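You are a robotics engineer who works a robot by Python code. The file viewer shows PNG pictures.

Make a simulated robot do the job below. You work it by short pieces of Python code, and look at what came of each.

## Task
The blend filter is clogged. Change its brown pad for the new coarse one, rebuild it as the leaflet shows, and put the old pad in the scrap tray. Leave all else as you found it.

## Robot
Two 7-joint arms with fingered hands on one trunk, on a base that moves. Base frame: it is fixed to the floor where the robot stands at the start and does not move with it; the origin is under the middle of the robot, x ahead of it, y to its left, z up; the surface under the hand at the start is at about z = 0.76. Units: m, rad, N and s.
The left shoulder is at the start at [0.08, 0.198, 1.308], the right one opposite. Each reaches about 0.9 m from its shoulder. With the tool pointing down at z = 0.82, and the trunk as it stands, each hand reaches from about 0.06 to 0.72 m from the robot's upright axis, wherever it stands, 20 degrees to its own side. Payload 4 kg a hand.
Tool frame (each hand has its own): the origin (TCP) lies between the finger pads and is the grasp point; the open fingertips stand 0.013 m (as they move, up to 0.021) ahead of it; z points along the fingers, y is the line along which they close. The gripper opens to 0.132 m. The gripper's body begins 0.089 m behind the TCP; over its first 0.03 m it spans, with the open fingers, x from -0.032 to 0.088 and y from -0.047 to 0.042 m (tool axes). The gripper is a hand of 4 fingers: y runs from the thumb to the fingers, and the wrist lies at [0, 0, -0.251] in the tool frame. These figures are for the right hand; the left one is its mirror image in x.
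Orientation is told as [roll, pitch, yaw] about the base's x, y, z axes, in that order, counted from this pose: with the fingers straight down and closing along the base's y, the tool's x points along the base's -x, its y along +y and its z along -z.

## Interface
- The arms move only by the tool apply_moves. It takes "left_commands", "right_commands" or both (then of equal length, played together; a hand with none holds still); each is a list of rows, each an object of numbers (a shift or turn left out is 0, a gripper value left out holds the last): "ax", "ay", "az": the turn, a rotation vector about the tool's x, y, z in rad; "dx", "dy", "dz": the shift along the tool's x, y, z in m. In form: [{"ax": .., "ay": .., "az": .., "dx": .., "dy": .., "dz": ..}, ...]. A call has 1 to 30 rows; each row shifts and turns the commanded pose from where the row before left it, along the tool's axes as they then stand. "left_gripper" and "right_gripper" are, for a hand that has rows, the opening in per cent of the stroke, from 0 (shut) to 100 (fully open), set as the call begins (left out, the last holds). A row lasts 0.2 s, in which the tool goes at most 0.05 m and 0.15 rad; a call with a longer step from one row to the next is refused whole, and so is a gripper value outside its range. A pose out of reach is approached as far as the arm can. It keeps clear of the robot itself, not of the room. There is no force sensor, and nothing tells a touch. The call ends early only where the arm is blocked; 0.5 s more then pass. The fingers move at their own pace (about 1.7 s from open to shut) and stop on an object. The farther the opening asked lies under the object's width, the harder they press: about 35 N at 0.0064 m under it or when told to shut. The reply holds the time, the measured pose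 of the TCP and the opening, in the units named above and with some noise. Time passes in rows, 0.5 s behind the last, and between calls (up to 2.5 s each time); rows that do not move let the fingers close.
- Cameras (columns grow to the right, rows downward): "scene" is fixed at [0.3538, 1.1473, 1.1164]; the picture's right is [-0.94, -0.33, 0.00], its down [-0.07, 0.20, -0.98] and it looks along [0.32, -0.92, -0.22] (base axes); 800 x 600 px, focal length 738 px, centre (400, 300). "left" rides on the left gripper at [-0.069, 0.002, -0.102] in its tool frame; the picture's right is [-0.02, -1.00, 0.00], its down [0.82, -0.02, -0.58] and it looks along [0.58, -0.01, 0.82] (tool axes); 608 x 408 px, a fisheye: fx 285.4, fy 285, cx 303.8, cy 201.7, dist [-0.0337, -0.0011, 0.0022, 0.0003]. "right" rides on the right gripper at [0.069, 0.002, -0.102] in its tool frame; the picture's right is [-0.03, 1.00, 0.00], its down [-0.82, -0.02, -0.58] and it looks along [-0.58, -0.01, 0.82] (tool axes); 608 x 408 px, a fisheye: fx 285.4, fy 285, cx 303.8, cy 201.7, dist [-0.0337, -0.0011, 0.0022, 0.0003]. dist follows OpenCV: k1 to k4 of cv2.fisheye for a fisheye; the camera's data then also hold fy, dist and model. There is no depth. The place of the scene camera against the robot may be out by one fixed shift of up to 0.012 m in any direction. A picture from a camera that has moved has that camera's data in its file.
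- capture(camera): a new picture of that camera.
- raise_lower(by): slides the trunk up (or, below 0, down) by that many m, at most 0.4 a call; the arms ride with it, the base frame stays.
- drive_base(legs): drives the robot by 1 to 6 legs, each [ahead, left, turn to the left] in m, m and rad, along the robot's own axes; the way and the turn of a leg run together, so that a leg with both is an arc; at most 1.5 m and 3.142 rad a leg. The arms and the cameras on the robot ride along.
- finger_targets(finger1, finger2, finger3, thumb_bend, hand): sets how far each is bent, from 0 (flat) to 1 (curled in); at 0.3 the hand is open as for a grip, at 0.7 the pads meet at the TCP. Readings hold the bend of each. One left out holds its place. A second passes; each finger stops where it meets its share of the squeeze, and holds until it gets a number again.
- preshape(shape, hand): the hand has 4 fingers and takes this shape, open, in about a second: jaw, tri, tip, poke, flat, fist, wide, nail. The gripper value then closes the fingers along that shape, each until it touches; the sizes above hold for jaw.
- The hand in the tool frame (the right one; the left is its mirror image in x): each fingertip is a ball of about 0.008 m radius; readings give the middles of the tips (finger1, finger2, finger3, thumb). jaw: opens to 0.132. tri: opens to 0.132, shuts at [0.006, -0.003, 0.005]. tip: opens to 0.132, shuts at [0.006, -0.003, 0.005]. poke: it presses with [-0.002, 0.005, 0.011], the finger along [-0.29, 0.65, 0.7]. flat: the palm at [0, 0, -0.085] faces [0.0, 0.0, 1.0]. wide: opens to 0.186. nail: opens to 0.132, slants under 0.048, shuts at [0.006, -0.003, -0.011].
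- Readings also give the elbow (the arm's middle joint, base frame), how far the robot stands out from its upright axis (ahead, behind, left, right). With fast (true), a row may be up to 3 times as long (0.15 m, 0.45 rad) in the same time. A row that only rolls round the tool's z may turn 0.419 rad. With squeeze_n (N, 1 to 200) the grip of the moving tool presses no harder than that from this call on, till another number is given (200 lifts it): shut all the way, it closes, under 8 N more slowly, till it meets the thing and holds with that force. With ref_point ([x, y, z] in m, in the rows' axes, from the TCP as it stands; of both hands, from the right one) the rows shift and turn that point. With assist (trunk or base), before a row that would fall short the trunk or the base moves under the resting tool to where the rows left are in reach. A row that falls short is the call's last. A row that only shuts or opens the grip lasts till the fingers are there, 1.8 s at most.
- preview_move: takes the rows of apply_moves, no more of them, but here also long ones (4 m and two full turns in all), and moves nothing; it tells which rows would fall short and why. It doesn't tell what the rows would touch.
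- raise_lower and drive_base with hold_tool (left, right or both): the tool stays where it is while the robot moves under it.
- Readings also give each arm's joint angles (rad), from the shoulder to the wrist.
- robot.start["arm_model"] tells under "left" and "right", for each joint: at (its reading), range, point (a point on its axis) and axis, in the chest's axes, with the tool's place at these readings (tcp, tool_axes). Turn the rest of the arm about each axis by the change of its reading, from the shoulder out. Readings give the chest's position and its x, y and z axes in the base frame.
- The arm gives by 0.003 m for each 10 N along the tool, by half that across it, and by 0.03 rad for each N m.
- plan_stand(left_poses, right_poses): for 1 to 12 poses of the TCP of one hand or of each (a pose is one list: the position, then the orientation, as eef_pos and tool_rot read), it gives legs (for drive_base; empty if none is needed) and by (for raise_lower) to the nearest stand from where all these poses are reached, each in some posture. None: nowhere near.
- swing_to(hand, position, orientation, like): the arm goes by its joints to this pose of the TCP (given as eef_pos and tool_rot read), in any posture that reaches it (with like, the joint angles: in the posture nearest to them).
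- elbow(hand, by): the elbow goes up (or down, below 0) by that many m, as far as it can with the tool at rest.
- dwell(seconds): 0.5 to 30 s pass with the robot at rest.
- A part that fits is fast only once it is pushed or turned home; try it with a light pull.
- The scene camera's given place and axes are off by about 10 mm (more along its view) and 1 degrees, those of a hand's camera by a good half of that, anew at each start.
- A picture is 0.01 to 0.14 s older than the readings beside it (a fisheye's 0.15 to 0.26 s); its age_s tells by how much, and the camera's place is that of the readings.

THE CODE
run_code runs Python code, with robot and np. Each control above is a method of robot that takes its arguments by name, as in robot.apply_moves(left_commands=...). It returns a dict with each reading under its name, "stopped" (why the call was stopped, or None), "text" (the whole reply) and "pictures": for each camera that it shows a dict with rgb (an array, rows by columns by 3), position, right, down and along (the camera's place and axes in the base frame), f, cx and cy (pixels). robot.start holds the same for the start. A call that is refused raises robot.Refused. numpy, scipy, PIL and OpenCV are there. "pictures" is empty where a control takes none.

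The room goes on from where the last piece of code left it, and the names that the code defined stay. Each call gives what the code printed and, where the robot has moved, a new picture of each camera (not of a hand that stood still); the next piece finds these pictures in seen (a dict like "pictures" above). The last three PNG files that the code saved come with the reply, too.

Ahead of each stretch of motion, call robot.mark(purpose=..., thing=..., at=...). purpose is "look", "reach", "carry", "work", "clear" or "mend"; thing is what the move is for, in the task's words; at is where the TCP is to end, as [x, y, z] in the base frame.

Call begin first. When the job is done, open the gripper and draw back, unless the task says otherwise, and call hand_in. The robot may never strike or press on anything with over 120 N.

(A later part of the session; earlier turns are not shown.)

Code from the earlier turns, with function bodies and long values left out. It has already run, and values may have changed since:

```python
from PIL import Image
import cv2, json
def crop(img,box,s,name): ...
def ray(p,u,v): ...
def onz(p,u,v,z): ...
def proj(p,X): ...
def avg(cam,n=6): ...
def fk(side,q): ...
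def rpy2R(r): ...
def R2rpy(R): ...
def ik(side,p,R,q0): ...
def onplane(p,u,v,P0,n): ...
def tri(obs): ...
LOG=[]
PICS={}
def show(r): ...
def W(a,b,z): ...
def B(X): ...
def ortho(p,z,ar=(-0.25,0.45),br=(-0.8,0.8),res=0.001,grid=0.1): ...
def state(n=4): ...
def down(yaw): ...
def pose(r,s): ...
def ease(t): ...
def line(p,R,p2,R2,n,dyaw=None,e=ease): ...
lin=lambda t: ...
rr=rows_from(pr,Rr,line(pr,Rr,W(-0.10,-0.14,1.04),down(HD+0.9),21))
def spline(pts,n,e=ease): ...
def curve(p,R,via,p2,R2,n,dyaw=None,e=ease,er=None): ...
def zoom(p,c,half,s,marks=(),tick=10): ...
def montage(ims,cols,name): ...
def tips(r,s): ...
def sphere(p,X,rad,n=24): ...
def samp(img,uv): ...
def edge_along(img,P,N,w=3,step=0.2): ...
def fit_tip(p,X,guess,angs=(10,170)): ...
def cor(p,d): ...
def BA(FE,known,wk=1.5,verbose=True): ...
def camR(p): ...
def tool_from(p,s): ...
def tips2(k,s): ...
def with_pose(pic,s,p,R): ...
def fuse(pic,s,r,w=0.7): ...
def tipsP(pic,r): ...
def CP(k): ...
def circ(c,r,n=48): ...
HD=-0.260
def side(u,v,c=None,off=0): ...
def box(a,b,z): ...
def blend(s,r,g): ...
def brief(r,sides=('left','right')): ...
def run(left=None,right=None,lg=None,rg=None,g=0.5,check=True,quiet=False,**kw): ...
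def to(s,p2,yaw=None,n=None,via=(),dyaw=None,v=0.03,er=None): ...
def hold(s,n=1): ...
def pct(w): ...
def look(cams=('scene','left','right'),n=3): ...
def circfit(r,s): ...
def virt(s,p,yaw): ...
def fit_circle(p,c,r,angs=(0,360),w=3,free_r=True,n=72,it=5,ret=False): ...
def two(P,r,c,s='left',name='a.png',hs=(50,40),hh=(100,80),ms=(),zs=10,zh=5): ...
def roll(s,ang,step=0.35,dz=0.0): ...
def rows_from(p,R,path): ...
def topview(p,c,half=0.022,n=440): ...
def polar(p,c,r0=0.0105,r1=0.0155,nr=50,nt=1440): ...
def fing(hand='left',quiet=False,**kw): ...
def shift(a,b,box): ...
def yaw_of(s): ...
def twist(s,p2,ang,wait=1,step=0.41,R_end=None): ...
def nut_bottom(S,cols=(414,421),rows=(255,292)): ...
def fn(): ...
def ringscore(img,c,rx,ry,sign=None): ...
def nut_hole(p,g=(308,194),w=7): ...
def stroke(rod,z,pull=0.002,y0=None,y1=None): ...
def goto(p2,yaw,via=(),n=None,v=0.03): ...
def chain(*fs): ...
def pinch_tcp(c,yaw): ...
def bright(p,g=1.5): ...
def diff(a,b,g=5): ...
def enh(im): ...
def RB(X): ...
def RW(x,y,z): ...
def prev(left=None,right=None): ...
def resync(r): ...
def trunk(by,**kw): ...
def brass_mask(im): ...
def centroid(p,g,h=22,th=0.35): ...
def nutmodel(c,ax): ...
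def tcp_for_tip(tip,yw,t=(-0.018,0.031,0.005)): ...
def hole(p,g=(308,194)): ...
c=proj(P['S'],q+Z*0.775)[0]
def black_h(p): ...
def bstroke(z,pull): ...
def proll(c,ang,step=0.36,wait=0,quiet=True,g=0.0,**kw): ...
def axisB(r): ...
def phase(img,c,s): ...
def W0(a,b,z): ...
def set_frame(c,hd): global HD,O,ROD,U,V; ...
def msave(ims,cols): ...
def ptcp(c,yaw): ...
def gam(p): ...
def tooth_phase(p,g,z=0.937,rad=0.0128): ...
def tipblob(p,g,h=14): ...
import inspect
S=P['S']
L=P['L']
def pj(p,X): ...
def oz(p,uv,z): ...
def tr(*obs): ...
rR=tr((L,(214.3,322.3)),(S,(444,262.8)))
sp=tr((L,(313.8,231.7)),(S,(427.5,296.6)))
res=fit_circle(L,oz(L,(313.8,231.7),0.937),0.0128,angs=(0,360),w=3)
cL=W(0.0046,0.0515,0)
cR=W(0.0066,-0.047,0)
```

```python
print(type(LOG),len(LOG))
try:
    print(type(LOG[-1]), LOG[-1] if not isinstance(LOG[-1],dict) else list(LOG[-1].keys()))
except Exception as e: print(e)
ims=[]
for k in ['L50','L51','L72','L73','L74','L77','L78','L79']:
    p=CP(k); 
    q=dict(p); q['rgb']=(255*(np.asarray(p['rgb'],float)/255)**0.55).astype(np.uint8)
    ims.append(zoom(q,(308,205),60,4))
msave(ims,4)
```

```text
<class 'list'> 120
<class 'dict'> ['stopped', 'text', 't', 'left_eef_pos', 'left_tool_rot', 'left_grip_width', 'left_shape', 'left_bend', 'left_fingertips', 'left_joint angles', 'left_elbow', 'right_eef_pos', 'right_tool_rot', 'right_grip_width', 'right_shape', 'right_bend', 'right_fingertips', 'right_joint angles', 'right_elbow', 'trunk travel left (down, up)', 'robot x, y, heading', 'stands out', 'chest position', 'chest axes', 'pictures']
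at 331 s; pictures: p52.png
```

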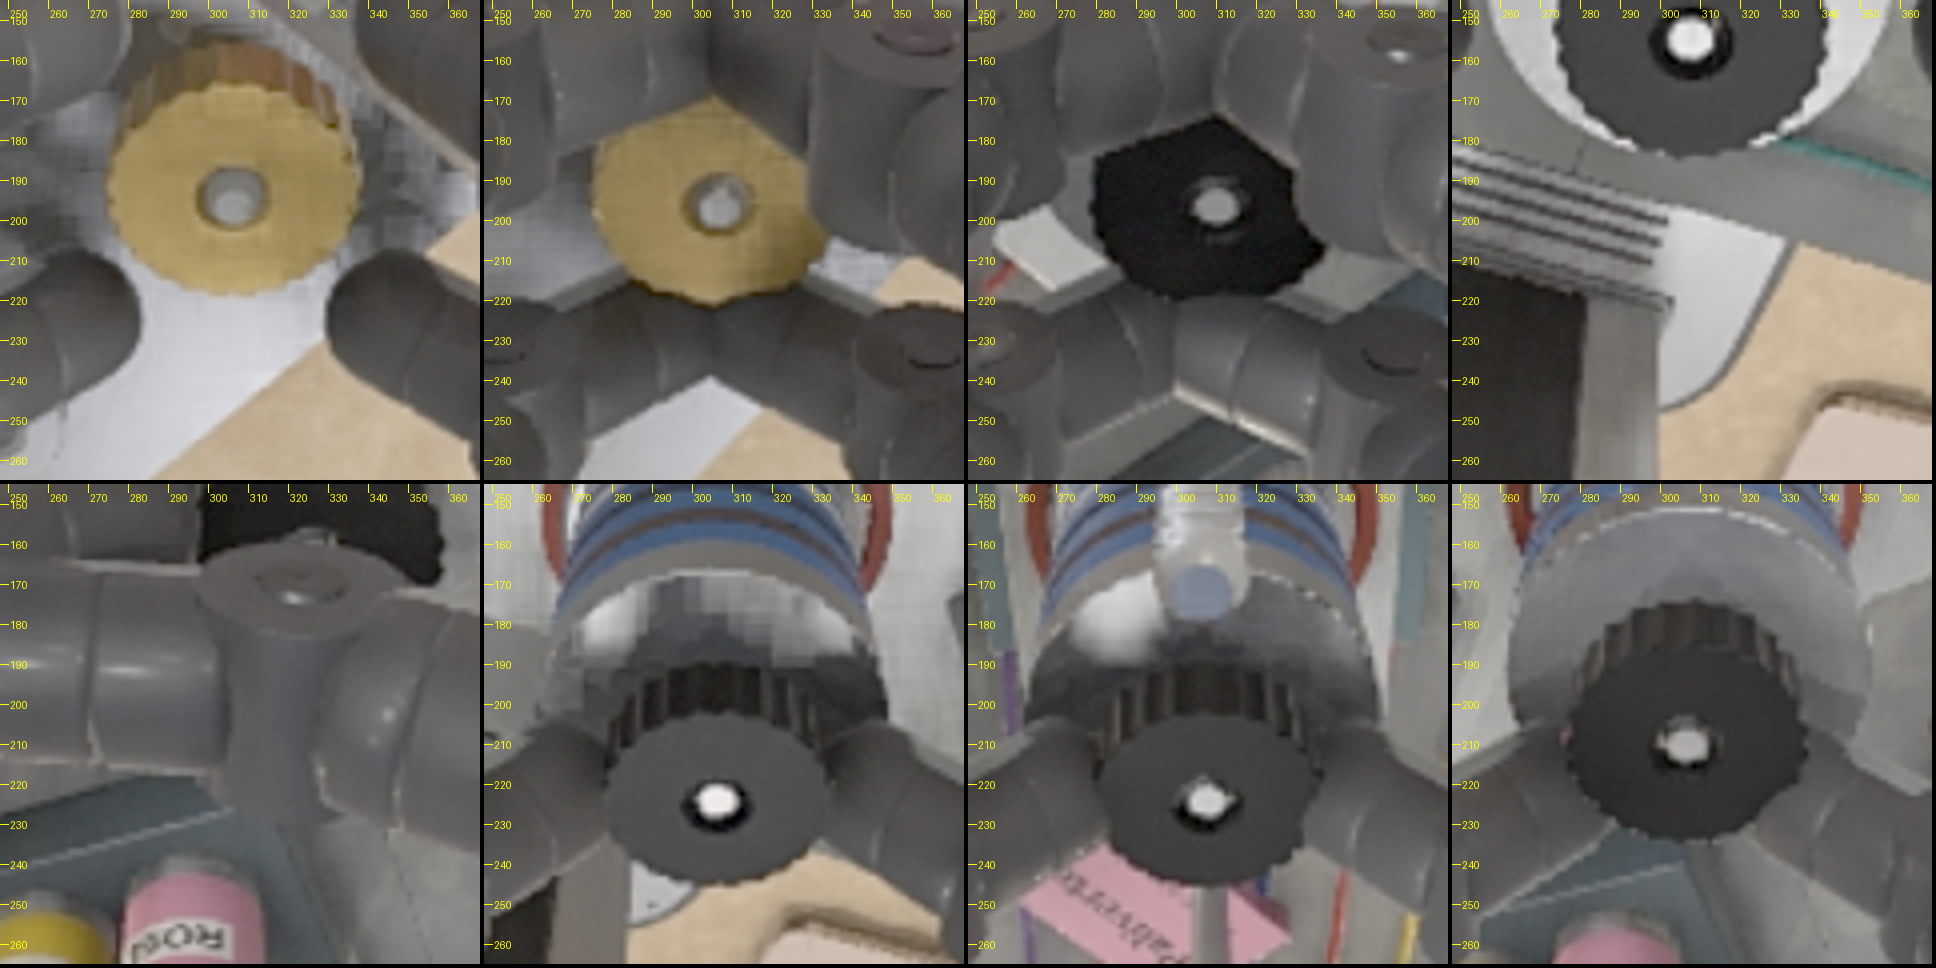

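```python
for i,r in enumerate(LOG):
    t=np.array(r['left_fingertips'])
    if np.min(np.abs(t[:,1]))<0.02:
        print(i,r['t'],np.round(B(r['left_eef_pos']),4),'yaw',round(r['left_tool_rot'][2],2),r['left_shape'],r['left_grip_width'],(t*1000).round(1).tolist(),r['left_bend'])
```

```text
], [-17.7, -17.9, 7.7]] [0.63, 0.33, 0.33, 0.68]
35 106.7 [-0.0783  0.2966  0.7889] yaw 0.34 fingers 0.0091 [[-17.8, 10.6, 5.6], [17.6, 69.2, 6.5], [18.3, -70.5, 6.0], [-17.7, -12.3, 6.8]] [0.68, 0.33, 0.33, 0.69]
36 107.8 [-0.0799  0.2989  0.7772] yaw 0.34 fingers 0.0091 [[-17.8, 10.6, 5.6], [17.6, 69.2, 6.5], [18.3, -70.5, 6.0], [-17.7, -12.3, 6.8]] [0.68, 0.33, 0.33, 0.69]
45 138.6 [-0.4172 -0.1853  0.2828] yaw 0.86 tri 0.0257 [[-18.5, 11.4, 2.1], [18.2, 18.3, 3.6], [17.8, -19.1, 2.2], [-18.5, -14.8, 2.9]] [0.69, 0.64, 0.64, 0.64]
47 141.4 [-0.4143 -0.1852  0.2678] yaw 0.86 tri 0.0002 [[-17.2, 5.9, 4.6], [16.9, 5.7, 3.9], [17.9, -4.5, 3.4], [-19.7, -5.8, 4.0]] [0.71, 0.71, 0.71, 0.72]
48 142.7 [-0.4167 -0.1846  0.2955] yaw 0.86 tri 0.0001 [[-17.2, 5.9, 4.6], [17.7, 5.5, 4.5], [17.9, -4.5, 3.4], [-19.7, -5.8, 4.0]] [0.71, 0.72, 0.72, 0.72]
49 147.9 [-0.4152 -0.1851  0.6954] yaw 0.86 tri 0.0001 [[-17.2, 5.9, 4.6], [17.7, 5.5, 4.5], [17.9, -4.5, 3.4], [-19.7, -5.8, 4.0]] [0.71, 0.72, 0.72, 0.72]
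50 154.2 [-0.0591  0.2929  0.7859] yaw 0.86 tri 0.0001 [[-17.2, 5.9, 4.6], [17.8, 3.4, 2.6], [18.2, -3.4, 3.0], [-18.3, -3.6, 4.4]] [0.71, 0.72, 0.72, 0.72]
51 155.2 [-0.056   0.2936  0.7767] yaw 0.86 tri 0.0001 [[-17.2, 5.9, 4.6], [17.8, 3.4, 2.6], [18.2, -3.4, 3.0], [-18.3, -3.6, 4.4]] [0.71, 0.72, 0.72, 0.72]
52 156.6 [-0.0559  0.2937  0.777 ] yaw 0.86 fingers 0.0015 [[-18.2, 25.3, 4.8], [17.8, -18.5, -9.6], [18.4, -26.2, 6.1], [-17.4, 11.6, -6.4]] [0.6, 0.84, 0.59, 0.79]
53 157.8 [-0.0558  0.2932  0.7767] yaw 0.86 fingers 0.0344 [[-18.2, 25.3, 4.8], [18.3, 18.9, 4.6], [17.9, -25.3, 4.8], [-17.2, -25.0, 4.8]] [0.6, 0.63, 0.6, 0.6]
55 163.0 [-0.0085 -0.0511  0.995 ] yaw -0.96 tri 0.0203 [[-18.7, 17.6, 4.6], [18.4, 17.5, 4.8], [17.4, -18.4, 4.5], [-18.0, -17.7, 5.4]] [0.64, 0.64, 0.64, 0.64]
56 165.1 [-0.0089 -0.0534  0.9732] yaw -0.96 tri 0.0201 [[-18.7, 17.6, 4.6], [18.4, 17.5, 4.8], [17.4, -18.4, 4.5], [-18.0, -17.7, 5.4]] [0.64, 0.64, 0.64, 0.64]
57 169.6 [-0.0088 -0.0531  0.9733] yaw -1.08 tri 0.0 [[-18.5, 1.6, 3.0], [17.5, 2.5, 3.4], [18.2, -3.1, 3.2], [-18.8, -4.3, 3.3]] [0.73, 0.72, 0.73, 0.72]
58 174.2 [-0.0112 -0.0508  0.9727] yaw -1.15 tri 0.0223 [[-17.9, 18.0, 5.5], [18.2, 18.0, 5.4], [18.1, -18.2, 5.2], [-18.1, -17.8, 4.5]] [0.64, 0.64, 0.64, 0.63]
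59 178.8 [-0.0082 -0.0505  0.9747] yaw -1.21 tri 0.0 [[-18.3, 1.4, 0.8], [18.0, 4.0, 5.7], [18.0, -2.4, 4.1], [-18.9, -5.2, 3.5]] [0.73, 0.72, 0.72, 0.72]
60 183.2 [-0.0095 -0.0517  0.9745] yaw -1.15 tri 0.0215 [[-18.4, 19.1, 4.7], [17.9, 17.4, 5.4], [17.7, -17.8, 4.7], [-19.3, -18.8, 5.3]] [0.64, 0.64, 0.64, 0.64]
61 187.8 [-0.0105 -0.0536  0.9751] yaw -1.21 tri 0.0 [[-18.1, 5.8, 3.7], [17.9, 4.4, 5.1], [17.9, -3.3, 3.7], [-19.2, -2.5, 3.9]] [0.71, 0.71, 0.72, 0.7]
62 192.2 [-0.0106 -0.0531  0.975 ] yaw -1.14 tri 0.022 [[-18.9, 19.6, 4.7], [17.7, 18.1, 5.3], [17.8, -19.8, 4.3], [-19.6, -18.3, 5.0]] [0.64, 0.64, 0.64, 0.63]
63 196.9 [-0.0092 -0.0532  0.9752] yaw -1.21 tri 0.0 [[-17.9, 4.4, 4.4], [18.4, 2.9, 3.3], [18.3, -3.1, 4.6], [-17.3, -2.1, 2.7]] [0.72, 0.72, 0.72, 0.72]
64 201.4 [-0.0104 -0.0532  0.9752] yaw -1.14 tri 0.0223 [[-18.2, 18.8, 5.3], [18.6, 18.5, 5.5], [18.0, -18.8, 5.5], [-17.7, -19.3, 4.7]] [0.64, 0.64, 0.64, 0.63]
65 206.2 [-0.0092 -0.0522  0.9767] yaw -1.21 tri 0.0 [[-17.4, 5.8, 4.9], [18.2, 4.9, 5.0], [18.3, -4.6, 3.6], [-18.7, -3.5, 5.1]] [0.71, 0.71, 0.71, 0.7]
66 210.7 [-0.0088 -0.0529  0.9745] yaw -1.14 tri 0.0212 [[-18.7, 19.0, 5.2], [17.8, 17.3, 4.6], [18.7, -19.2, 5.8], [-17.3, -18.7, 4.8]] [0.64, 0.64, 0.64, 0.63]
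67 215.2 [-0.0089 -0.0533  0.9785] yaw -1.21 tri 0.0 [[-18.2, 4.2, 4.5], [18.0, 4.6, 3.7], [18.7, -5.5, 4.1], [-19.1, -5.1, 4.2]] [0.72, 0.72, 0.72, 0.72]
68 216.6 [-0.0082 -0.053   0.9979] yaw -1.22 tri 0.0 [[-18.2, 4.2, 4.5], [18.0, 4.6, 3.7], [18.7, -5.5, 4.1], [-19.1, -5.1, 4.2]] [0.72, 0.72, 0.72, 0.72]
69 221.0 [-0.0697  0.229   0.7871] yaw -1.83 tri 0.0 [[-18.2, 4.2, 4.5], [18.0, 4.6, 3.7], [18.7, -5.5, 4.1], [-19.1, -5.1, 4.2]] [0.72, 0.72, 0.72, 0.72]
70 222.1 [-0.0697  0.2277  0.775 ] yaw -1.83 tri 0.0 [[-18.2, 4.2, 4.5], [18.0, 4.6, 3.7], [18.7, -5.5, 4.1], [-19.1, -5.1, 4.2]] [0.72, 0.72, 0.72, 0.72]
71 223.4 [-0.0697  0.2278  0.7751] yaw -1.83 fingers 0.0153 [[-18.2, 24.2, 5.5], [18.3, 5.7, 3.5], [18.2, -24.7, 4.4], [-17.3, -6.0, 5.2]] [0.6, 0.71, 0.6, 0.7]
89 267.5 [-0.0038 -0.0058  0.9995] yaw 0.49 tri 0.0166 [[-18.5, 16.2, 5.0], [18.3, 15.1, 4.7], [17.8, -17.0, 4.5], [-19.7, -16.7, 4.7]] [0.65, 0.66, 0.65, 0.65]
90 269.5 [-0.0044 -0.003   0.9387] yaw 0.49 tri 0.0166 [[-18.5, 16.2, 5.0], [18.3, 15.1, 4.7], [17.8, -17.0, 4.5], [-19.7, -16.7, 4.7]] [0.65, 0.66, 0.65, 0.65]
91 271.8 [-0.0054 -0.0053  0.9384] yaw 2.13 tri 0.0004 [[-18.6, 2.1, 3.7], [18.2, 5.1, 3.7], [17.3, -1.1, 2.0], [-19.7, -3.7, 3.9]] [0.73, 0.72, 0.73, 0.7]
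92 274.1 [-0.0042 -0.0048  0.9393] yaw 0.49 tri 0.0167 [[-17.5, 16.1, 4.5], [17.9, 15.1, 5.4], [18.0, -15.9, 5.6], [-18.9, -16.3, 4.5]] [0.65, 0.66, 0.65, 0.65]
93 276.4 [-0.0042 -0.0053  0.9395] yaw 2.13 tri 0.0 [[-17.0, -0.4, 2.1], [17.8, 4.8, 4.0], [18.3, -0.6, 1.1], [-19.1, -6.3, 4.1]] [0.74, 0.71, 0.73, 0.71]
94 278.7 [-0.0062 -0.0067  0.938 ] yaw 0.49 tri 0.0164 [[-18.1, 15.7, 4.3], [18.0, 15.8, 5.5], [18.5, -16.1, 5.5], [-18.5, -15.1, 5.1]] [0.65, 0.65, 0.65, 0.65]
95 280.8 [-0.0047 -0.0052  0.9392] yaw 2.14 tri 0.0 [[-18.6, 0.7, 2.8], [18.0, 4.8, 5.3], [18.2, -1.6, 3.3], [-19.1, -4.4, 5.4]] [0.73, 0.71, 0.73, 0.7]
96 283.1 [-0.0054 -0.0039  0.9383] yaw 0.49 tri 0.0163 [[-17.8, 16.4, 5.6], [18.4, 16.2, 4.7], [17.4, -16.2, 5.4], [-18.8, -16.0, 4.9]] [0.65, 0.65, 0.65, 0.65]
97 285.2 [-0.0047 -0.0054  0.9407] yaw 2.14 tri 0.0 [[-18.2, 0.7, 3.8], [17.5, 5.4, 4.1], [18.1, -0.7, 2.3], [-18.7, -4.6, 4.0]] [0.73, 0.71, 0.73, 0.72]
98 287.5 [-0.0042 -0.0054  0.9403] yaw 0.49 tri 0.0155 [[-17.7, 15.7, 4.8], [17.3, 16.0, 4.5], [17.8, -16.9, 5.3], [-18.4, -16.7, 5.0]] [0.65, 0.66, 0.65, 0.66]
99 289.6 [-0.0044 -0.0066  0.9394] yaw 2.14 tri 0.0 [[-17.6, 3.2, 2.7], [18.3, 5.1, 3.9], [18.0, -0.6, 2.7], [-19.1, -2.9, 4.0]] [0.73, 0.71, 0.73, 0.7]
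100 292.0 [-0.0035 -0.0038  0.9384] yaw 0.5 tri 0.0155 [[-17.8, 16.5, 5.3], [18.0, 16.2, 5.7], [17.7, -15.3, 5.3], [-18.9, -15.9, 4.9]] [0.65, 0.65, 0.65, 0.66]
101 294.1 [-0.004  -0.0057  0.9403] yaw 2.13 tri 0.0 [[-17.8, 2.5, 2.6], [17.5, 5.6, 3.5], [17.8, -0.5, 2.5], [-18.4, -4.5, 3.8]] [0.73, 0.71, 0.74, 0.7]
102 296.5 [-0.0035 -0.0049  0.9384] yaw 0.49 tri 0.0163 [[-17.7, 16.6, 4.4], [18.1, 16.2, 4.9], [17.7, -15.7, 5.2], [-19.0, -16.1, 5.0]] [0.65, 0.65, 0.65, 0.65]
103 298.6 [-0.0038 -0.0054  0.9385] yaw 2.14 tri 0.0 [[-17.8, 1.2, 3.5], [18.0, 4.8, 5.3], [18.4, -1.4, 2.6], [-19.0, -3.7, 4.7]] [0.73, 0.71, 0.73, 0.7]
104 300.9 [-0.0052 -0.0041  0.9389] yaw 0.49 tri 0.016 [[-17.9, 16.0, 4.8], [17.9, 16.0, 4.4], [18.2, -16.1, 4.6], [-18.9, -15.8, 5.2]] [0.65, 0.65, 0.65, 0.66]
105 303.0 [-0.0052 -0.0055  0.9389] yaw 2.13 tri 0.0 [[-18.5, 1.8, 2.0], [18.1, 5.0, 5.1], [18.3, -0.4, 3.0], [-19.2, -4.1, 5.5]] [0.73, 0.71, 0.73, 0.7]
108 309.6 [-0.0202 -0.0135  0.9382] yaw 0.09 fingers 0.0198 [[-18.2, 25.2, 4.3], [17.9, 74.4, 5.1], [17.9, -74.2, 4.7], [-18.3, -10.1, 0.7]] [0.6, 0.3, 0.3, 0.65]
109 313.5 [ 0.0117 -0.0122  0.9403] yaw 2.54 fingers 0.0067 [[-18.1, 11.7, 0.4], [17.9, 74.4, 5.1], [17.9, -74.2, 4.7], [-18.0, 18.3, -19.8]] [0.7, 0.3, 0.3, 0.91]
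110 314.6 [ 0.0118 -0.0109  0.967 ] yaw 2.53 fingers 0.0068 [[-18.1, 11.7, 0.4], [17.9, 74.4, 5.1], [17.9, -74.2, 4.7], [-18.0, 18.3, -19.8]] [0.7, 0.3, 0.3, 0.91]
116 325.3 [0.0168 0.0061 0.9403] yaw 0.19 fingers 0.1353 [[-17.4, 73.7, 4.6], [17.7, 17.9, 7.0], [18.3, -18.0, 6.6], [-18.1, -77.8, 4.8]] [0.3, 0.63, 0.63, 0.3]
117 327.6 [0.0019 0.0148 0.9397] yaw 1.36 fingers 0.1353 [[-17.4, 73.7, 4.6], [17.6, 15.5, 7.3], [18.2, -17.5, 7.0], [-18.1, -77.8, 4.8]] [0.3, 0.64, 0.64, 0.3]
118 329.7 [-0.011   0.0069  0.9418] yaw 2.54 fingers 0.1353 [[-17.4, 73.7, 4.6], [17.9, 14.2, 6.7], [18.1, -14.4, 6.2], [-18.1, -77.8, 4.8]] [0.3, 0.65, 0.66, 0.3]
at 331 s; pictures: none, as the robot has not moved
```

```python
last=None
for i,r in enumerate(LOG):
    t=np.array(r['left_fingertips'])
    if i<46 or 71<i<90 or i>105:
        s=(t*1000).round(1).tolist()
        if s!=last:
            print(i,r['t'],np.round(B(r['left_eef_pos']),3),r['left_shape'],r['left_grip_width'],s,r['left_bend'])
        last=s
last=None
for i,r in enumerate(LOG):
    s=(np.array(r['right_fingertips'])*1000).round(1).tolist()
    if s!=last: print('R',i,r['t'],r['right_shape'],r['right_grip_width'],s,r['right_bend'])
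    last=s
```

```text
2.2, 5.1], [18.1, -3.9, 3.7], [-19.4, -2.7, 4.7]] [0.72, 0.72, 0.72, 0.7]
26 84.2 [-0.063  0.308  0.785] tri 0.0001 [[-17.9, 4.5, 4.0], [18.0, 1.9, 3.6], [18.1, -3.9, 3.7], [-19.4, -2.7, 4.7]] [0.72, 0.72, 0.72, 0.7]
27 85.3 [-0.063  0.308  0.773] tri 0.0001 [[-17.9, 4.5, 4.0], [18.0, 1.9, 3.6], [18.1, -3.9, 3.7], [-19.2, -2.7, 4.4]] [0.72, 0.72, 0.72, 0.7]
28 86.7 [-0.064  0.306  0.772] tri 0.0172 [[-18.5, 3.1, -0.6], [18.6, 4.5, -0.9], [17.8, -4.4, -0.2], [-18.4, -7.1, -0.2]] [0.74, 0.73, 0.73, 0.66]
29 93.2 [-0.01  -0.053  1.   ] tri 0.0202 [[-18.0, 18.9, 5.0], [18.1, 19.3, 4.9], [18.1, -17.4, 5.5], [-20.1, -18.1, 4.7]] [0.64, 0.63, 0.64, 0.64]
30 94.5 [-0.01  -0.053  1.   ] fingers 0.0376 [[-18.7, 26.3, 5.9], [17.2, 68.0, 5.5], [18.2, -67.6, 5.8], [-18.9, -26.2, 5.0]] [0.59, 0.34, 0.34, 0.59]
31 98.6 [-0.023 -0.048  0.992] fingers 0.0376 [[-18.7, 26.3, 5.9], [17.6, 69.2, 6.5], [18.3, -70.5, 6.0], [-18.9, -26.2, 5.0]] [0.59, 0.33, 0.33, 0.59]
33 101.2 [-0.021 -0.047  0.974] fingers 0.0222 [[-17.9, 20.4, 7.0], [17.6, 69.2, 6.5], [18.3, -70.5, 6.0], [-18.4, -17.3, 8.5]] [0.62, 0.33, 0.33, 0.68]
34 102.5 [-0.023 -0.047  0.996] fingers 0.0222 [[-17.5, 18.4, 7.3], [17.6, 69.2, 6.5], [18.3, -70.5, 6.0], [-17.7, -17.9, 7.7]] [0.63, 0.33, 0.33, 0.68]
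35 106.7 [-0.078  0.297  0.789] fingers 0.0091 [[-17.8, 10.6, 5.6], [17.6, 69.2, 6.5], [18.3, -70.5, 6.0], [-17.7, -12.3, 6.8]] [0.68, 0.33, 0.33, 0.69]
37 109.1 [-0.08   0.299  0.777] fingers 0.0429 [[-18.6, 27.2, 5.2], [17.6, 69.2, 6.5], [18.3, -70.5, 6.0], [-18.4, -30.5, 5.3]] [0.58, 0.33, 0.33, 0.56]
38 111.6 [-0.056  0.172  0.969] fingers 0.0473 [[-18.1, 31.1, 4.9], [17.6, 69.2, 6.5], [18.3, -70.5, 6.0], [-18.4, -30.5, 5.3]] [0.56, 0.33, 0.33, 0.56]
45 138.6 [-0.417 -0.185  0.283] tri 0.0257 [[-18.5, 11.4, 2.1], [18.2, 18.3, 3.6], [17.8, -19.1, 2.2], [-18.5, -14.8, 2.9]] [0.69, 0.64, 0.64, 0.64]
72 224.7 [-0.07   0.228  0.775] fingers 0.034 [[-18.2, 24.2, 5.5], [18.3, 23.2, 5.3], [18.2, -24.7, 4.4], [-17.6, -24.5, 5.1]] [0.6, 0.6, 0.6, 0.59]
74 229.2 [-0.004 -0.004  0.989] tri 0.0774 [[-17.9, 47.5, 4.7], [17.9, 46.8, 5.7], [17.6, -47.1, 4.8], [-17.6, -47.4, 5.1]] [0.46, 0.46, 0.46, 0.48]
76 233.0 [-0.005 -0.006  0.959] tri 0.0532 [[-18.1, 35.8, 5.4], [17.7, 35.5, 4.6], [18.3, -34.7, 4.1], [-18.3, -33.8, 5.3]] [0.53, 0.53, 0.55, 0.54]
77 234.9 [-0.005 -0.006  1.005] tri 0.0532 [[-18.1, 35.8, 5.4], [17.7, 35.5, 4.6], [18.3, -34.7, 4.1], [-18.1, -32.7, 4.3]] [0.53, 0.53, 0.55, 0.54]
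80 241.9 [-0.062  0.261  0.784] tri 0.0749 [[-17.8, 46.2, 4.8], [18.5, 46.0, 4.5], [18.5, -45.8, 5.2], [-18.8, -46.0, 4.8]] [0.47, 0.47, 0.47, 0.48]
81 246.2 [-0.005 -0.004  0.975] tri 0.0678 [[-17.8, 40.5, 5.0], [18.3, 41.9, 4.9], [17.6, -41.0, 5.1], [-17.6, -42.0, 5.4]] [0.5, 0.5, 0.5, 0.49]
83 249.4 [-0.006 -0.003  0.935] tri 0.0431 [[-18.3, 30.4, 5.3], [17.7, 29.2, 5.3], [18.3, -27.3, 5.4], [-18.4, -28.5, 5.0]] [0.56, 0.57, 0.58, 0.57]
84 252.3 [-0.006 -0.004  1.052] tri 0.0431 [[-18.3, 30.4, 5.3], [17.7, 29.2, 5.3], [18.3, -27.3, 5.4], [-18.7, -29.2, 4.8]] [0.56, 0.57, 0.58, 0.57]
85 256.6 [0.052 0.249 0.843] tri 0.0429 [[-18.3, 29.9, 4.2], [17.7, 29.2, 5.3], [18.1, -28.4, 5.0], [-18.7, -29.2, 4.8]] [0.57, 0.57, 0.58, 0.57]
86 257.6 [0.051 0.251 0.829] tri 0.043 [[-18.3, 29.9, 4.2], [17.7, 29.2, 5.3], [18.1, -28.4, 5.0], [-18.6, -29.4, 5.4]] [0.57, 0.58, 0.58, 0.57]
87 259.4 [0.051 0.251 0.827] tri 0.0678 [[-17.8, 42.3, 5.2], [17.8, 41.2, 4.6], [17.7, -41.8, 5.5], [-18.9, -41.7, 5.6]] [0.49, 0.5, 0.49, 0.5]
89 267.5 [-0.004 -0.006  1.   ] tri 0.0166 [[-18.5, 16.2, 5.0], [18.3, 15.1, 4.7], [17.8, -17.0, 4.5], [-19.7, -16.7, 4.7]] [0.65, 0.66, 0.65, 0.65]
106 304.3 [-0.004 -0.006  0.938] fingers 0.0425 [[-18.4, 28.0, 5.0], [18.3, 52.1, 10.5], [18.0, -46.2, 12.0], [-19.3, -29.4, 4.7]] [0.58, 0.43, 0.46, 0.57]
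107 308.2 [-0.022 -0.011  0.94 ] fingers 0.0442 [[-17.1, 28.7, 5.3], [17.9, 74.4, 5.1], [17.9, -74.2, 4.7], [-19.3, -29.4, 4.7]] [0.57, 0.3, 0.3, 0.57]
108 309.6 [-0.02  -0.014  0.938] fingers 0.0198 [[-18.2, 25.2, 4.3], [17.9, 74.4, 5.1], [17.9, -74.2, 4.7], [-18.3, -10.1, 0.7]] [0.6, 0.3, 0.3, 0.65]
109 313.5 [ 0.012 -0.012  0.94 ] fingers 0.0067 [[-18.1, 11.7, 0.4], [17.9, 74.4, 5.1], [17.9, -74.2, 4.7], [-18.0, 18.3, -19.8]] [0.7, 0.3, 0.3, 0.91]
111 315.8 [ 0.012 -0.011  0.967] fingers 0.0375 [[-17.7, 29.6, 4.7], [17.9, 74.4, 5.1], [17.9, -74.2, 4.7], [-17.8, -23.1, 5.2]] [0.57, 0.3, 0.3, 0.61]
112 320.1 [0.018 0.006 0.99 ] fingers 0.0437 [[-17.7, 29.6, 4.7], [17.9, 74.4, 5.1], [17.9, -74.2, 4.7], [-17.8, -28.5, 4.5]] [0.57, 0.3, 0.3, 0.57]
113 321.4 [0.018 0.006 0.99 ] fingers 0.0968 [[-17.6, 55.9, 5.9], [17.8, 47.6, 10.4], [17.1, -50.2, 10.6], [-18.0, -55.5, 7.9]] [0.41, 0.45, 0.44, 0.44]
114 323.3 [0.017 0.007 0.942] fingers 0.1343 [[-17.4, 73.7, 4.6], [18.3, 29.9, 5.0], [18.8, -30.1, 6.7], [-18.2, -75.3, 5.1]] [0.3, 0.57, 0.57, 0.31]
116 325.3 [0.017 0.006 0.94 ] fingers 0.1353 [[-17.4, 73.7, 4.6], [17.7, 17.9, 7.0], [18.3, -18.0, 6.6], [-18.1, -77.8, 4.8]] [0.3, 0.63, 0.63, 0.3]
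117 327.6 [0.002 0.015 0.94 ] fingers 0.1353 [[-17.4, 73.7, 4.6], [17.6, 15.5, 7.3], [18.2, -17.5, 7.0], [-18.1, -77.8, 4.8]] [0.3, 0.64, 0.64, 0.3]
118 329.7 [-0.011  0.007  0.942] fingers 0.1353 [[-17.4, 73.7, 4.6], [17.9, 14.2, 6.7], [18.1, -14.4, 6.2], [-18.1, -77.8, 4.8]] [0.3, 0.65, 0.66, 0.3]
119 331.0 [-0.016  0.008  0.939] fingers 0.1338 [[-17.4, 73.7, 4.6], [18.6, 30.2, 5.7], [17.9, -29.8, 5.4], [-18.8, -74.9, 5.2]] [0.3, 0.57, 0.57, 0.32]
R 0 2.6 jaw 0.132 [[18.0, 73.5, 5.1], [-18.3, 73.8, 4.6], [-17.9, -74.0, 5.6], [18.0, -73.0, 5.7]] [0.3, 0.3, 0.3, 0.3]
R 3 12.1 jaw 0.0723 [[17.7, 44.0, 4.5], [-18.6, 43.7, 5.0], [-17.8, -44.1, 5.5], [17.8, -44.3, 4.6]] [0.48, 0.48, 0.48, 0.48]
R 5 14.7 jaw 0.0414 [[17.8, 29.4, 4.6], [-17.6, 29.1, 5.2], [-17.5, -27.6, 4.6], [19.5, -26.4, 4.6]] [0.58, 0.57, 0.58, 0.58]
R 8 23.4 jaw 0.0411 [[17.8, 29.4, 4.6], [-17.6, 29.1, 5.2], [-18.5, -27.5, 5.0], [19.5, -26.4, 4.6]] [0.58, 0.58, 0.58, 0.58]
R 15 37.9 jaw 0.04 [[17.8, 29.4, 4.6], [-17.6, 29.1, 5.2], [-18.0, -28.0, 4.5], [18.7, -28.9, 6.4]] [0.58, 0.58, 0.58, 0.58]
R 16 42.2 jaw 0.0406 [[17.8, 29.4, 4.6], [-17.6, 29.1, 5.2], [-18.3, -26.8, 4.8], [18.6, -26.2, 5.0]] [0.58, 0.58, 0.59, 0.58]
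R 18 50.8 jaw 0.0406 [[17.8, 29.4, 4.6], [-17.6, 29.1, 5.2], [-17.3, -26.7, 4.6], [18.6, -26.2, 5.0]] [0.58, 0.58, 0.59, 0.58]
R 35 106.7 jaw 0.0407 [[17.7, 27.8, 5.0], [-17.6, 29.1, 5.2], [-17.3, -26.7, 4.6], [18.6, -26.2, 5.0]] [0.58, 0.58, 0.59, 0.58]
R 41 124.6 jaw 0.0406 [[17.7, 27.8, 5.0], [-18.3, 28.4, 5.6], [-17.3, -26.7, 4.6], [18.6, -26.2, 5.0]] [0.58, 0.58, 0.59, 0.58]
R 42 131.2 jaw 0.0406 [[17.7, 27.8, 5.0], [-18.3, 28.4, 5.6], [-17.9, -27.3, 4.1], [18.6, -26.2, 5.0]] [0.58, 0.58, 0.59, 0.58]
R 67 215.2 jaw 0.0406 [[17.7, 27.8, 5.0], [-18.3, 28.4, 5.6], [-18.1, -27.7, 5.0], [18.6, -26.2, 5.0]] [0.58, 0.58, 0.59, 0.58]
R 78 239.2 jaw 0.0406 [[17.7, 27.8, 5.0], [-18.3, 28.4, 5.6], [-17.8, -27.4, 4.4], [18.6, -26.2, 5.0]] [0.58, 0.58, 0.59, 0.58]
R 87 259.4 jaw 0.0408 [[17.7, 27.8, 5.0], [-18.3, 28.4, 5.6], [-17.8, -27.0, 5.0], [18.6, -26.2, 5.0]] [0.58, 0.58, 0.59, 0.58]
R 93 276.4 jaw 0.0408 [[17.7, 27.8, 5.0], [-18.3, 28.4, 5.6], [-17.4, -26.9, 3.7], [18.6, -26.2, 5.0]] [0.58, 0.58, 0.59, 0.58]
R 96 283.1 jaw 0.0408 [[18.3, 28.0, 3.7], [-18.3, 28.4, 5.6], [-17.4, -26.9, 3.7], [18.6, -26.2, 5.0]] [0.58, 0.58, 0.59, 0.58]
R 109 313.5 jaw 0.0372 [[17.9, 24.5, 3.4], [-18.3, 25.2, 4.5], [-17.1, -24.4, 3.7], [18.2, -23.9, 5.6]] [0.6, 0.6, 0.61, 0.59]
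R 114 323.3 jaw 0.0367 [[17.9, 24.5, 3.4], [-18.3, 25.2, 4.5], [-17.1, -24.4, 3.7], [17.9, -23.2, 5.3]] [0.6, 0.6, 0.61, 0.59]
R 115 324.0 jaw 0.0367 [[17.7, 25.1, 5.1], [-18.3, 25.2, 4.5], [-17.1, -24.4, 3.7], [17.9, -23.2, 5.3]] [0.6, 0.6, 0.61, 0.59]
R 116 325.3 jaw 0.0364 [[18.6, 24.7, 4.5], [-18.3, 25.2, 4.5], [-17.1, -24.4, 3.7], [17.9, -23.2, 5.3]] [0.6, 0.6, 0.6, 0.59]
R 119 331.0 jaw 0.0364 [[18.6, 24.7, 4.5], [-18.3, 25.2, 4.5], [-17.1, -24.4, 3.7], [18.8, -24.5, 3.5]] [0.6, 0.6, 0.6, 0.59]
at 331 s; pictures: none, as the robot has not moved
```

```python
for i,r in enumerate(LOG[:26]):
    t=np.array(r['left_fingertips'])
    if np.min(np.abs(t[:,1]))<0.02:
        print(i,r['t'],np.round(B(r['left_eef_pos']),4),round(r['left_tool_rot'][2],2),(t*1000).round(1).tolist())
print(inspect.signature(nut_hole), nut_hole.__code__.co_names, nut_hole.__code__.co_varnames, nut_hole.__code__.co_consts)
ims=[]
for k in ['L47','L48','L49','L50','L51','L52','L53','L54','L55','L56','L57','L58']:
    p=CP(k); 
    q=dict(p); q['rgb']=(255*(np.asarray(p['rgb'],float)/255)**0.7).astype(np.uint8)
    ims.append(zoom(q,(306,195),36,6))
msave(ims,4)
```

```text
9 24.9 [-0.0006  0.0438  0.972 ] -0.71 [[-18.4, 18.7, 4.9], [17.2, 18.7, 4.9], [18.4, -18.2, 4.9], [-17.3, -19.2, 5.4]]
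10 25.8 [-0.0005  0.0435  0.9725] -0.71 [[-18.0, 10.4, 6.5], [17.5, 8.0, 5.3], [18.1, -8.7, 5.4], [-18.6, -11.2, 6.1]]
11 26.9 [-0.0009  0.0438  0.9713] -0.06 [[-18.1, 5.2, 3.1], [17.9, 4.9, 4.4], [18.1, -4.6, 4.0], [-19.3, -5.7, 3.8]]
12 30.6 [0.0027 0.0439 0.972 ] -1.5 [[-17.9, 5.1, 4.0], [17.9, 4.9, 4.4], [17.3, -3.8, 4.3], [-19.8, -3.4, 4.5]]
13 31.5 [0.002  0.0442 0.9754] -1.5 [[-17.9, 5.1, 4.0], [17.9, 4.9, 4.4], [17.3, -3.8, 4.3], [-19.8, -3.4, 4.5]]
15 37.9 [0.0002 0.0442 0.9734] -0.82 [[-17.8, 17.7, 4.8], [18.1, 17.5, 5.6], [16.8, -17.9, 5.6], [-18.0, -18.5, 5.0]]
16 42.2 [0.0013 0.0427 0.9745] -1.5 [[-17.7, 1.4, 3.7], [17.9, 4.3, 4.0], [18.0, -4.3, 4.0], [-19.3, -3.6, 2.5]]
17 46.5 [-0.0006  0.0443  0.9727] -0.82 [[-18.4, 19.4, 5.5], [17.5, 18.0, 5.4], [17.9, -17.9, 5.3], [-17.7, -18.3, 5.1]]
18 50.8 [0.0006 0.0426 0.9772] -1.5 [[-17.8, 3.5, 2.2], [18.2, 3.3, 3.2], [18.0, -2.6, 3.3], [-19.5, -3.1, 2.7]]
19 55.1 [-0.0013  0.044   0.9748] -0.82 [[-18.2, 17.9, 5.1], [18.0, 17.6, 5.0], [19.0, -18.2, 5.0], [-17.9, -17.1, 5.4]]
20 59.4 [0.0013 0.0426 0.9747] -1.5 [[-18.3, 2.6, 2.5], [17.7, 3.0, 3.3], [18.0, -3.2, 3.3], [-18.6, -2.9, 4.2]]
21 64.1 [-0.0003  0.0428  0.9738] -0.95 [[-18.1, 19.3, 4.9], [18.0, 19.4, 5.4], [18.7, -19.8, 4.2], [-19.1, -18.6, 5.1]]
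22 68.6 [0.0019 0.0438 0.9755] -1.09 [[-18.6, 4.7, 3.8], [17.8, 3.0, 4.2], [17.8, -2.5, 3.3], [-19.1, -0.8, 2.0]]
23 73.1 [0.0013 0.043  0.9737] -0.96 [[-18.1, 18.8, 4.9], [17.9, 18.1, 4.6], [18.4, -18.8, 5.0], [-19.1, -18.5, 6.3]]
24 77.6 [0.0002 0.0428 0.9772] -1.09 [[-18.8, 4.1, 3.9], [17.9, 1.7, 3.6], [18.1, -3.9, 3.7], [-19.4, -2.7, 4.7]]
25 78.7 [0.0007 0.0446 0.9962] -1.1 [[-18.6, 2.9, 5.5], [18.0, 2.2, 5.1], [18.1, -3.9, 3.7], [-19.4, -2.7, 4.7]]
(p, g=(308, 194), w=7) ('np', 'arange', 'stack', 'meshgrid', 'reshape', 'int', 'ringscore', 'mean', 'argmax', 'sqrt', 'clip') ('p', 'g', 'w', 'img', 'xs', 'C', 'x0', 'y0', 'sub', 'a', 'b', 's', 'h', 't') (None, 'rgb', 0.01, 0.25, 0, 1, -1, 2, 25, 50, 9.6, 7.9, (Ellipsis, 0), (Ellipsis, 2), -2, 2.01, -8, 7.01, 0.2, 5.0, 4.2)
at 331 s; pictures: p53.png
```

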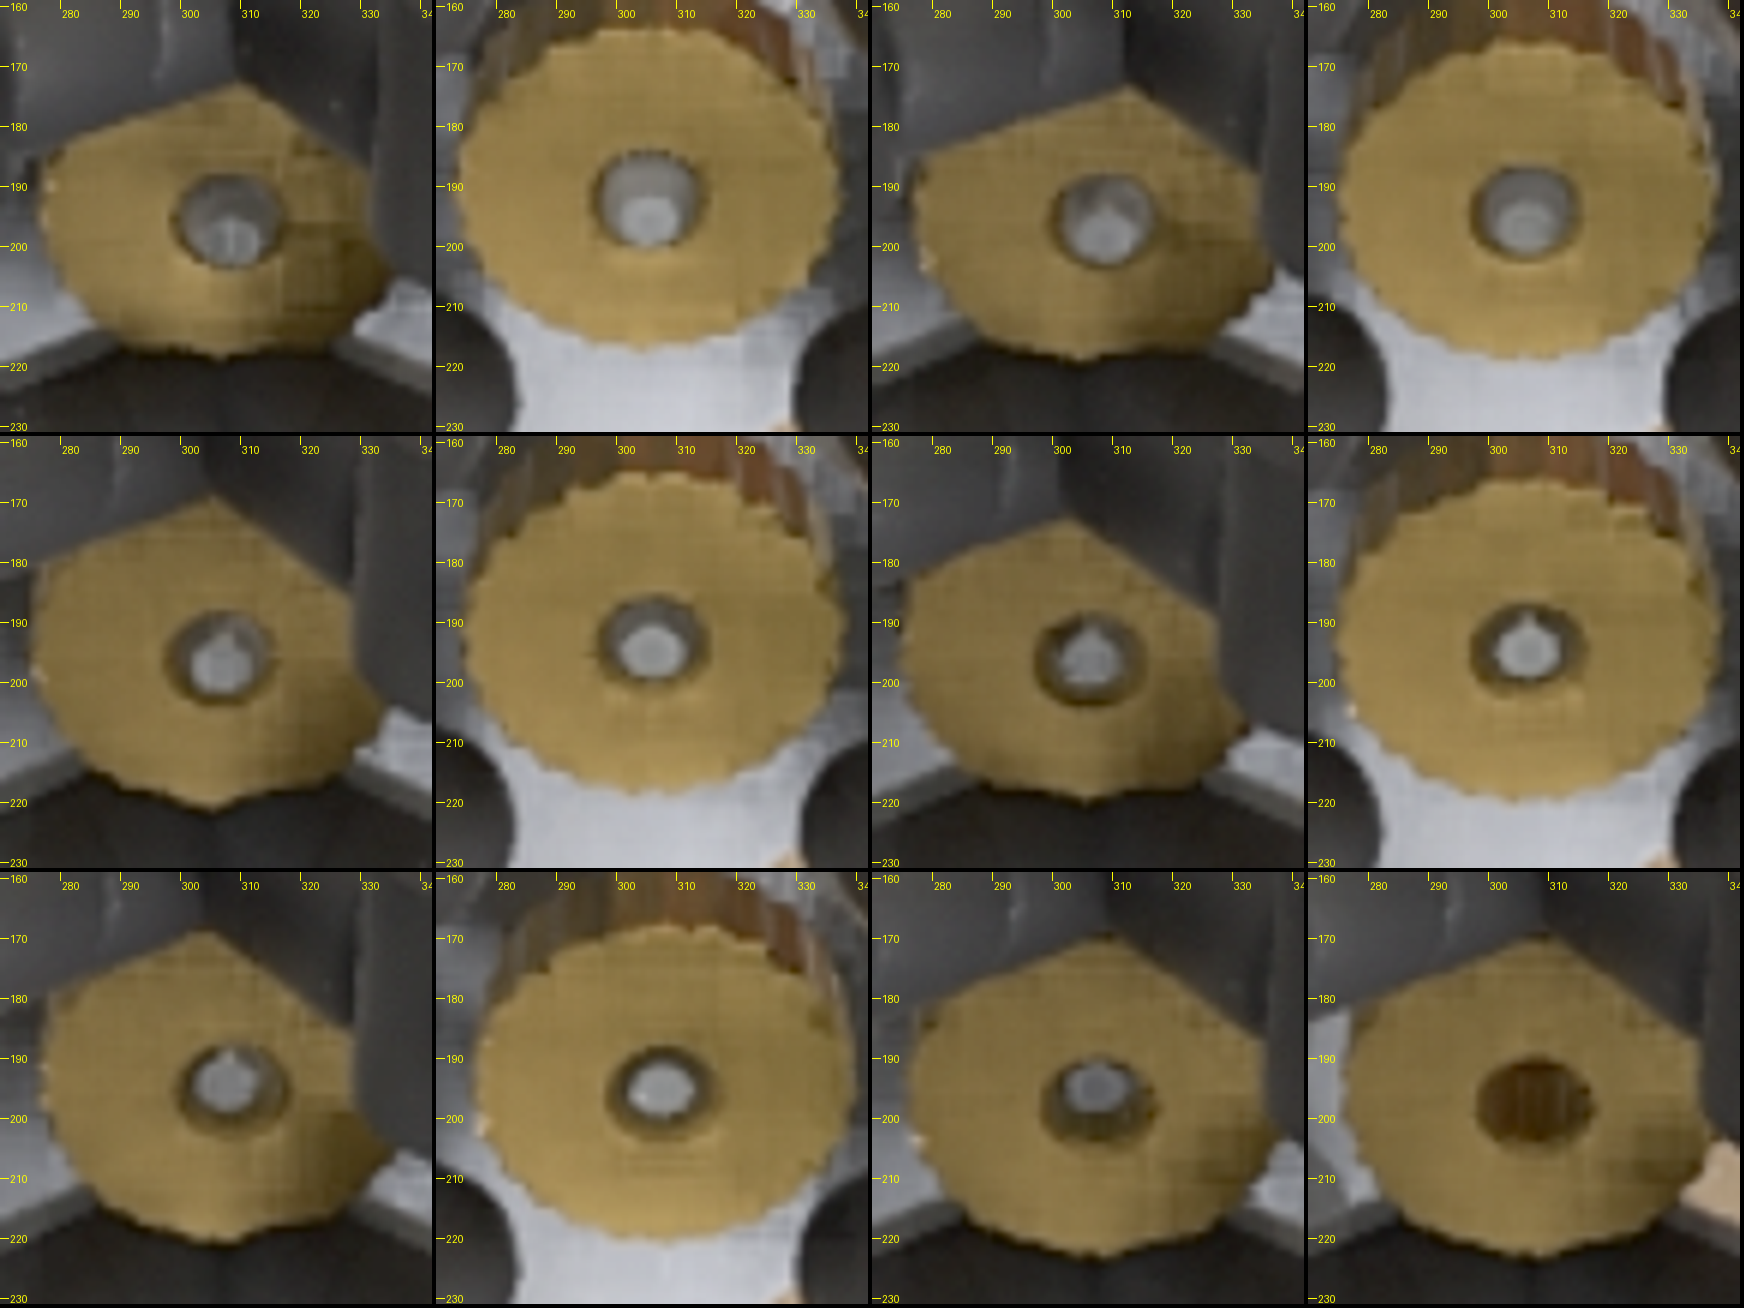

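```python
from scipy.ndimage import map_coordinates
def polar(p,c,z,r0=0.009,r1=0.017,na=720,nr=60):
    th=np.linspace(0,2*np.pi,na,endpoint=False); rs=np.linspace(r0,r1,nr)
    X=np.array([[c[0]+r*np.cos(t),c[1]+r*np.sin(t),z] for r in rs for t in th])
    uv=np.array(proj(p,X)).reshape(-1,2)
    img=np.asarray(p['rgb'],float).mean(2)
    return map_coordinates(img,[uv[:,1],uv[:,0]],order=3).reshape(nr,na)
rows=[]
for k,g in [('L71',(306,195)),('L73',(307,155)),('L76',(305,224)),('L77',(305.5,224)),('L78',(307,224)),('L79',(306,210)),('L80',(313.8,231.7))]:
    p=CP(k)
    c=oz(p,g,0.937)
    try:
        res=fit_circle(p,c,0.013,angs=(0,360),w=3); c2=res[0]; print(k,np.round(B(c),4),np.round(B(c2),4),res[1:])
    except Exception as e: c2=c
    im=polar(p,c,0.937)
    im=(255*np.clip(im/ max(60,np.percentile(im,70)),0,1)**0.6).astype(np.uint8)
    rows.append(cv2.resize(im,(1440,150)))
im=np.vstack(rows); im=np.dstack([im]*3).copy()
for t in range(24): im[:,t*60,0]=255
Image.fromarray(im).save(fn())
```

```text
L71 [-0.0044 -0.0023  0.937 ] [-0.0051 -0.0036  0.937 ] (np.float64(0.013608627842523011), 0.717479253243902)
L73 [-0.0049 -0.0054  0.937 ] [-0.0048 -0.0058  0.937 ] (np.float64(0.013218921099778954), 0.4495405437087999)
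L76 [-0.0005  0.0016  0.937 ] [-0.0012 -0.0002  0.937 ] (np.float64(0.013132208168832765), 0.3579351320857551)
L77 [0.0003 0.0004 0.937 ] [-0.0004 -0.0002  0.937 ] (np.float64(0.012927837612831112), 0.23529237397920338)
L78 [ 0.0013 -0.0008  0.937 ] [ 0.0017 -0.0018  0.937 ] (np.float64(0.012874295610489103), 0.32768032338888253)
L79 [-0.002   0.0027  0.937 ] [-0.0014  0.0028  0.937 ] (np.float64(0.013559561174202504), 0.4779749190317295)
L80 [0.004  0.0032 0.937 ] [0.0045 0.0032 0.937 ] (np.float64(0.013349271807608665), 0.39025233521949804)
at 331 s; pictures: p54.png
```

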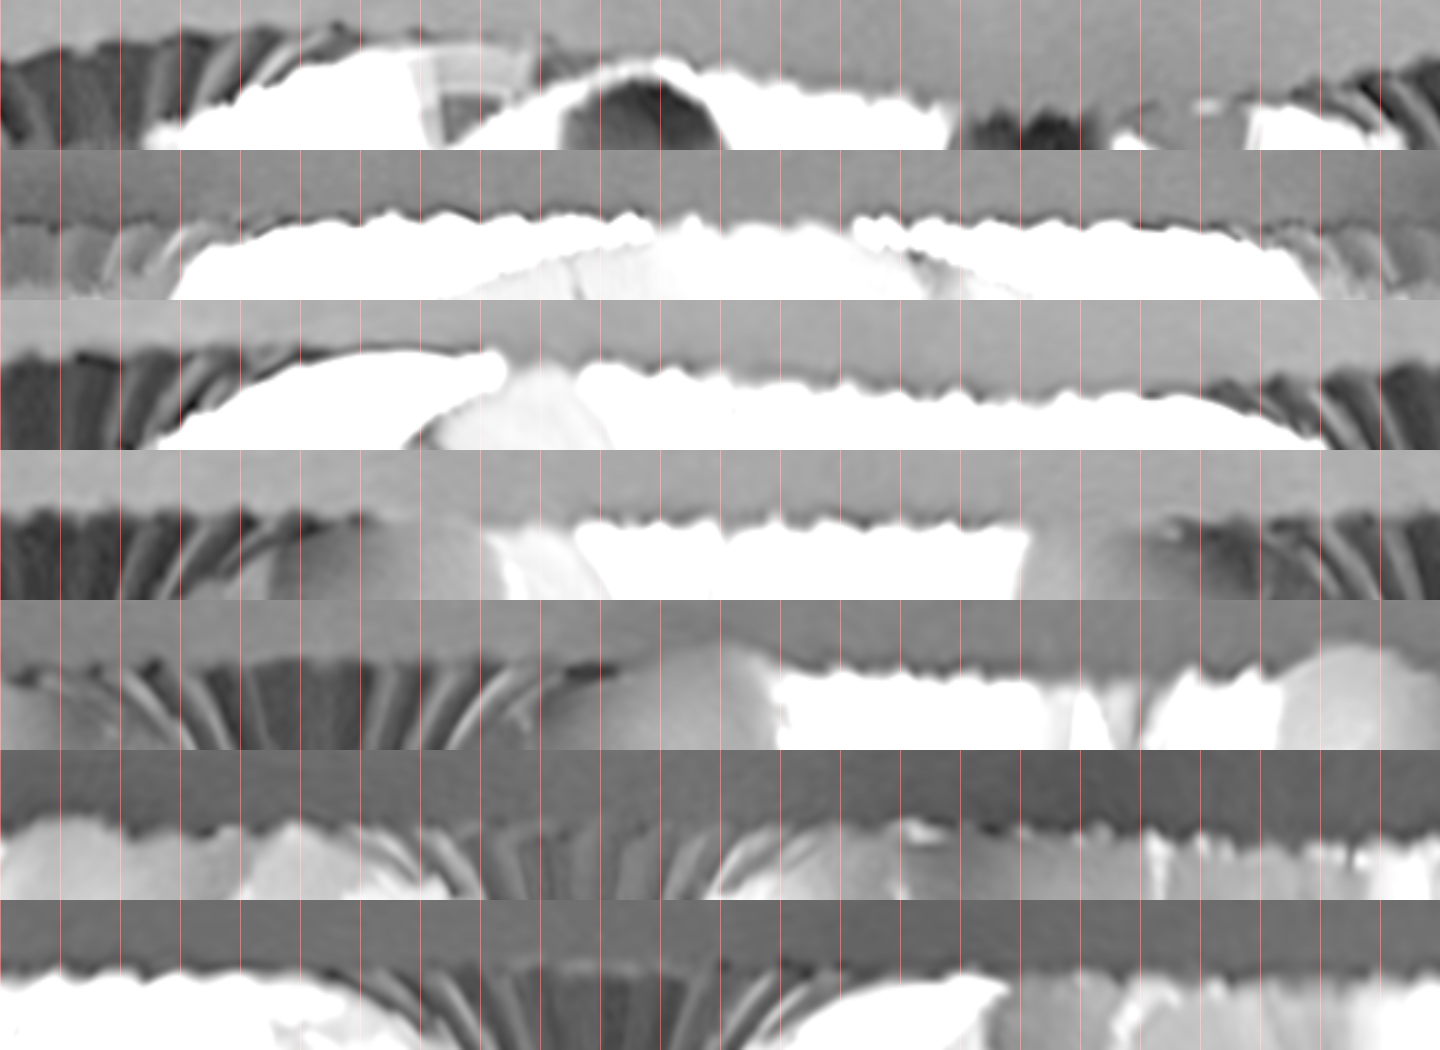

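```python
P=look(('scene','right'),n=3)
print([k for k in PICS if k[0]=='R'])
ks=[k for k in PICS if k[0]=='R']
ims=[]
for k in [ks[4],ks[-3],ks[-2],ks[-1]]:
    p=CP(k); q=dict(p); q['rgb']=(255*(np.asarray(p['rgb'],float)/255)**0.7).astype(np.uint8)
    ims.append(zoom(q,(304,190),110,3))
ims.append(zoom(P['S'],(575,255),55,6))
ims.append(zoom(CP('S71'),(575,255),55,6))
msave(ims,3)
```

```text
look 81
['R0', 'R1', 'R2', 'R3', 'R4', 'R5', 'R6', 'R7', 'R27', 'R31', 'R32', 'R33', 'R75', 'R81']
at 331 s; pictures: p55.png
```

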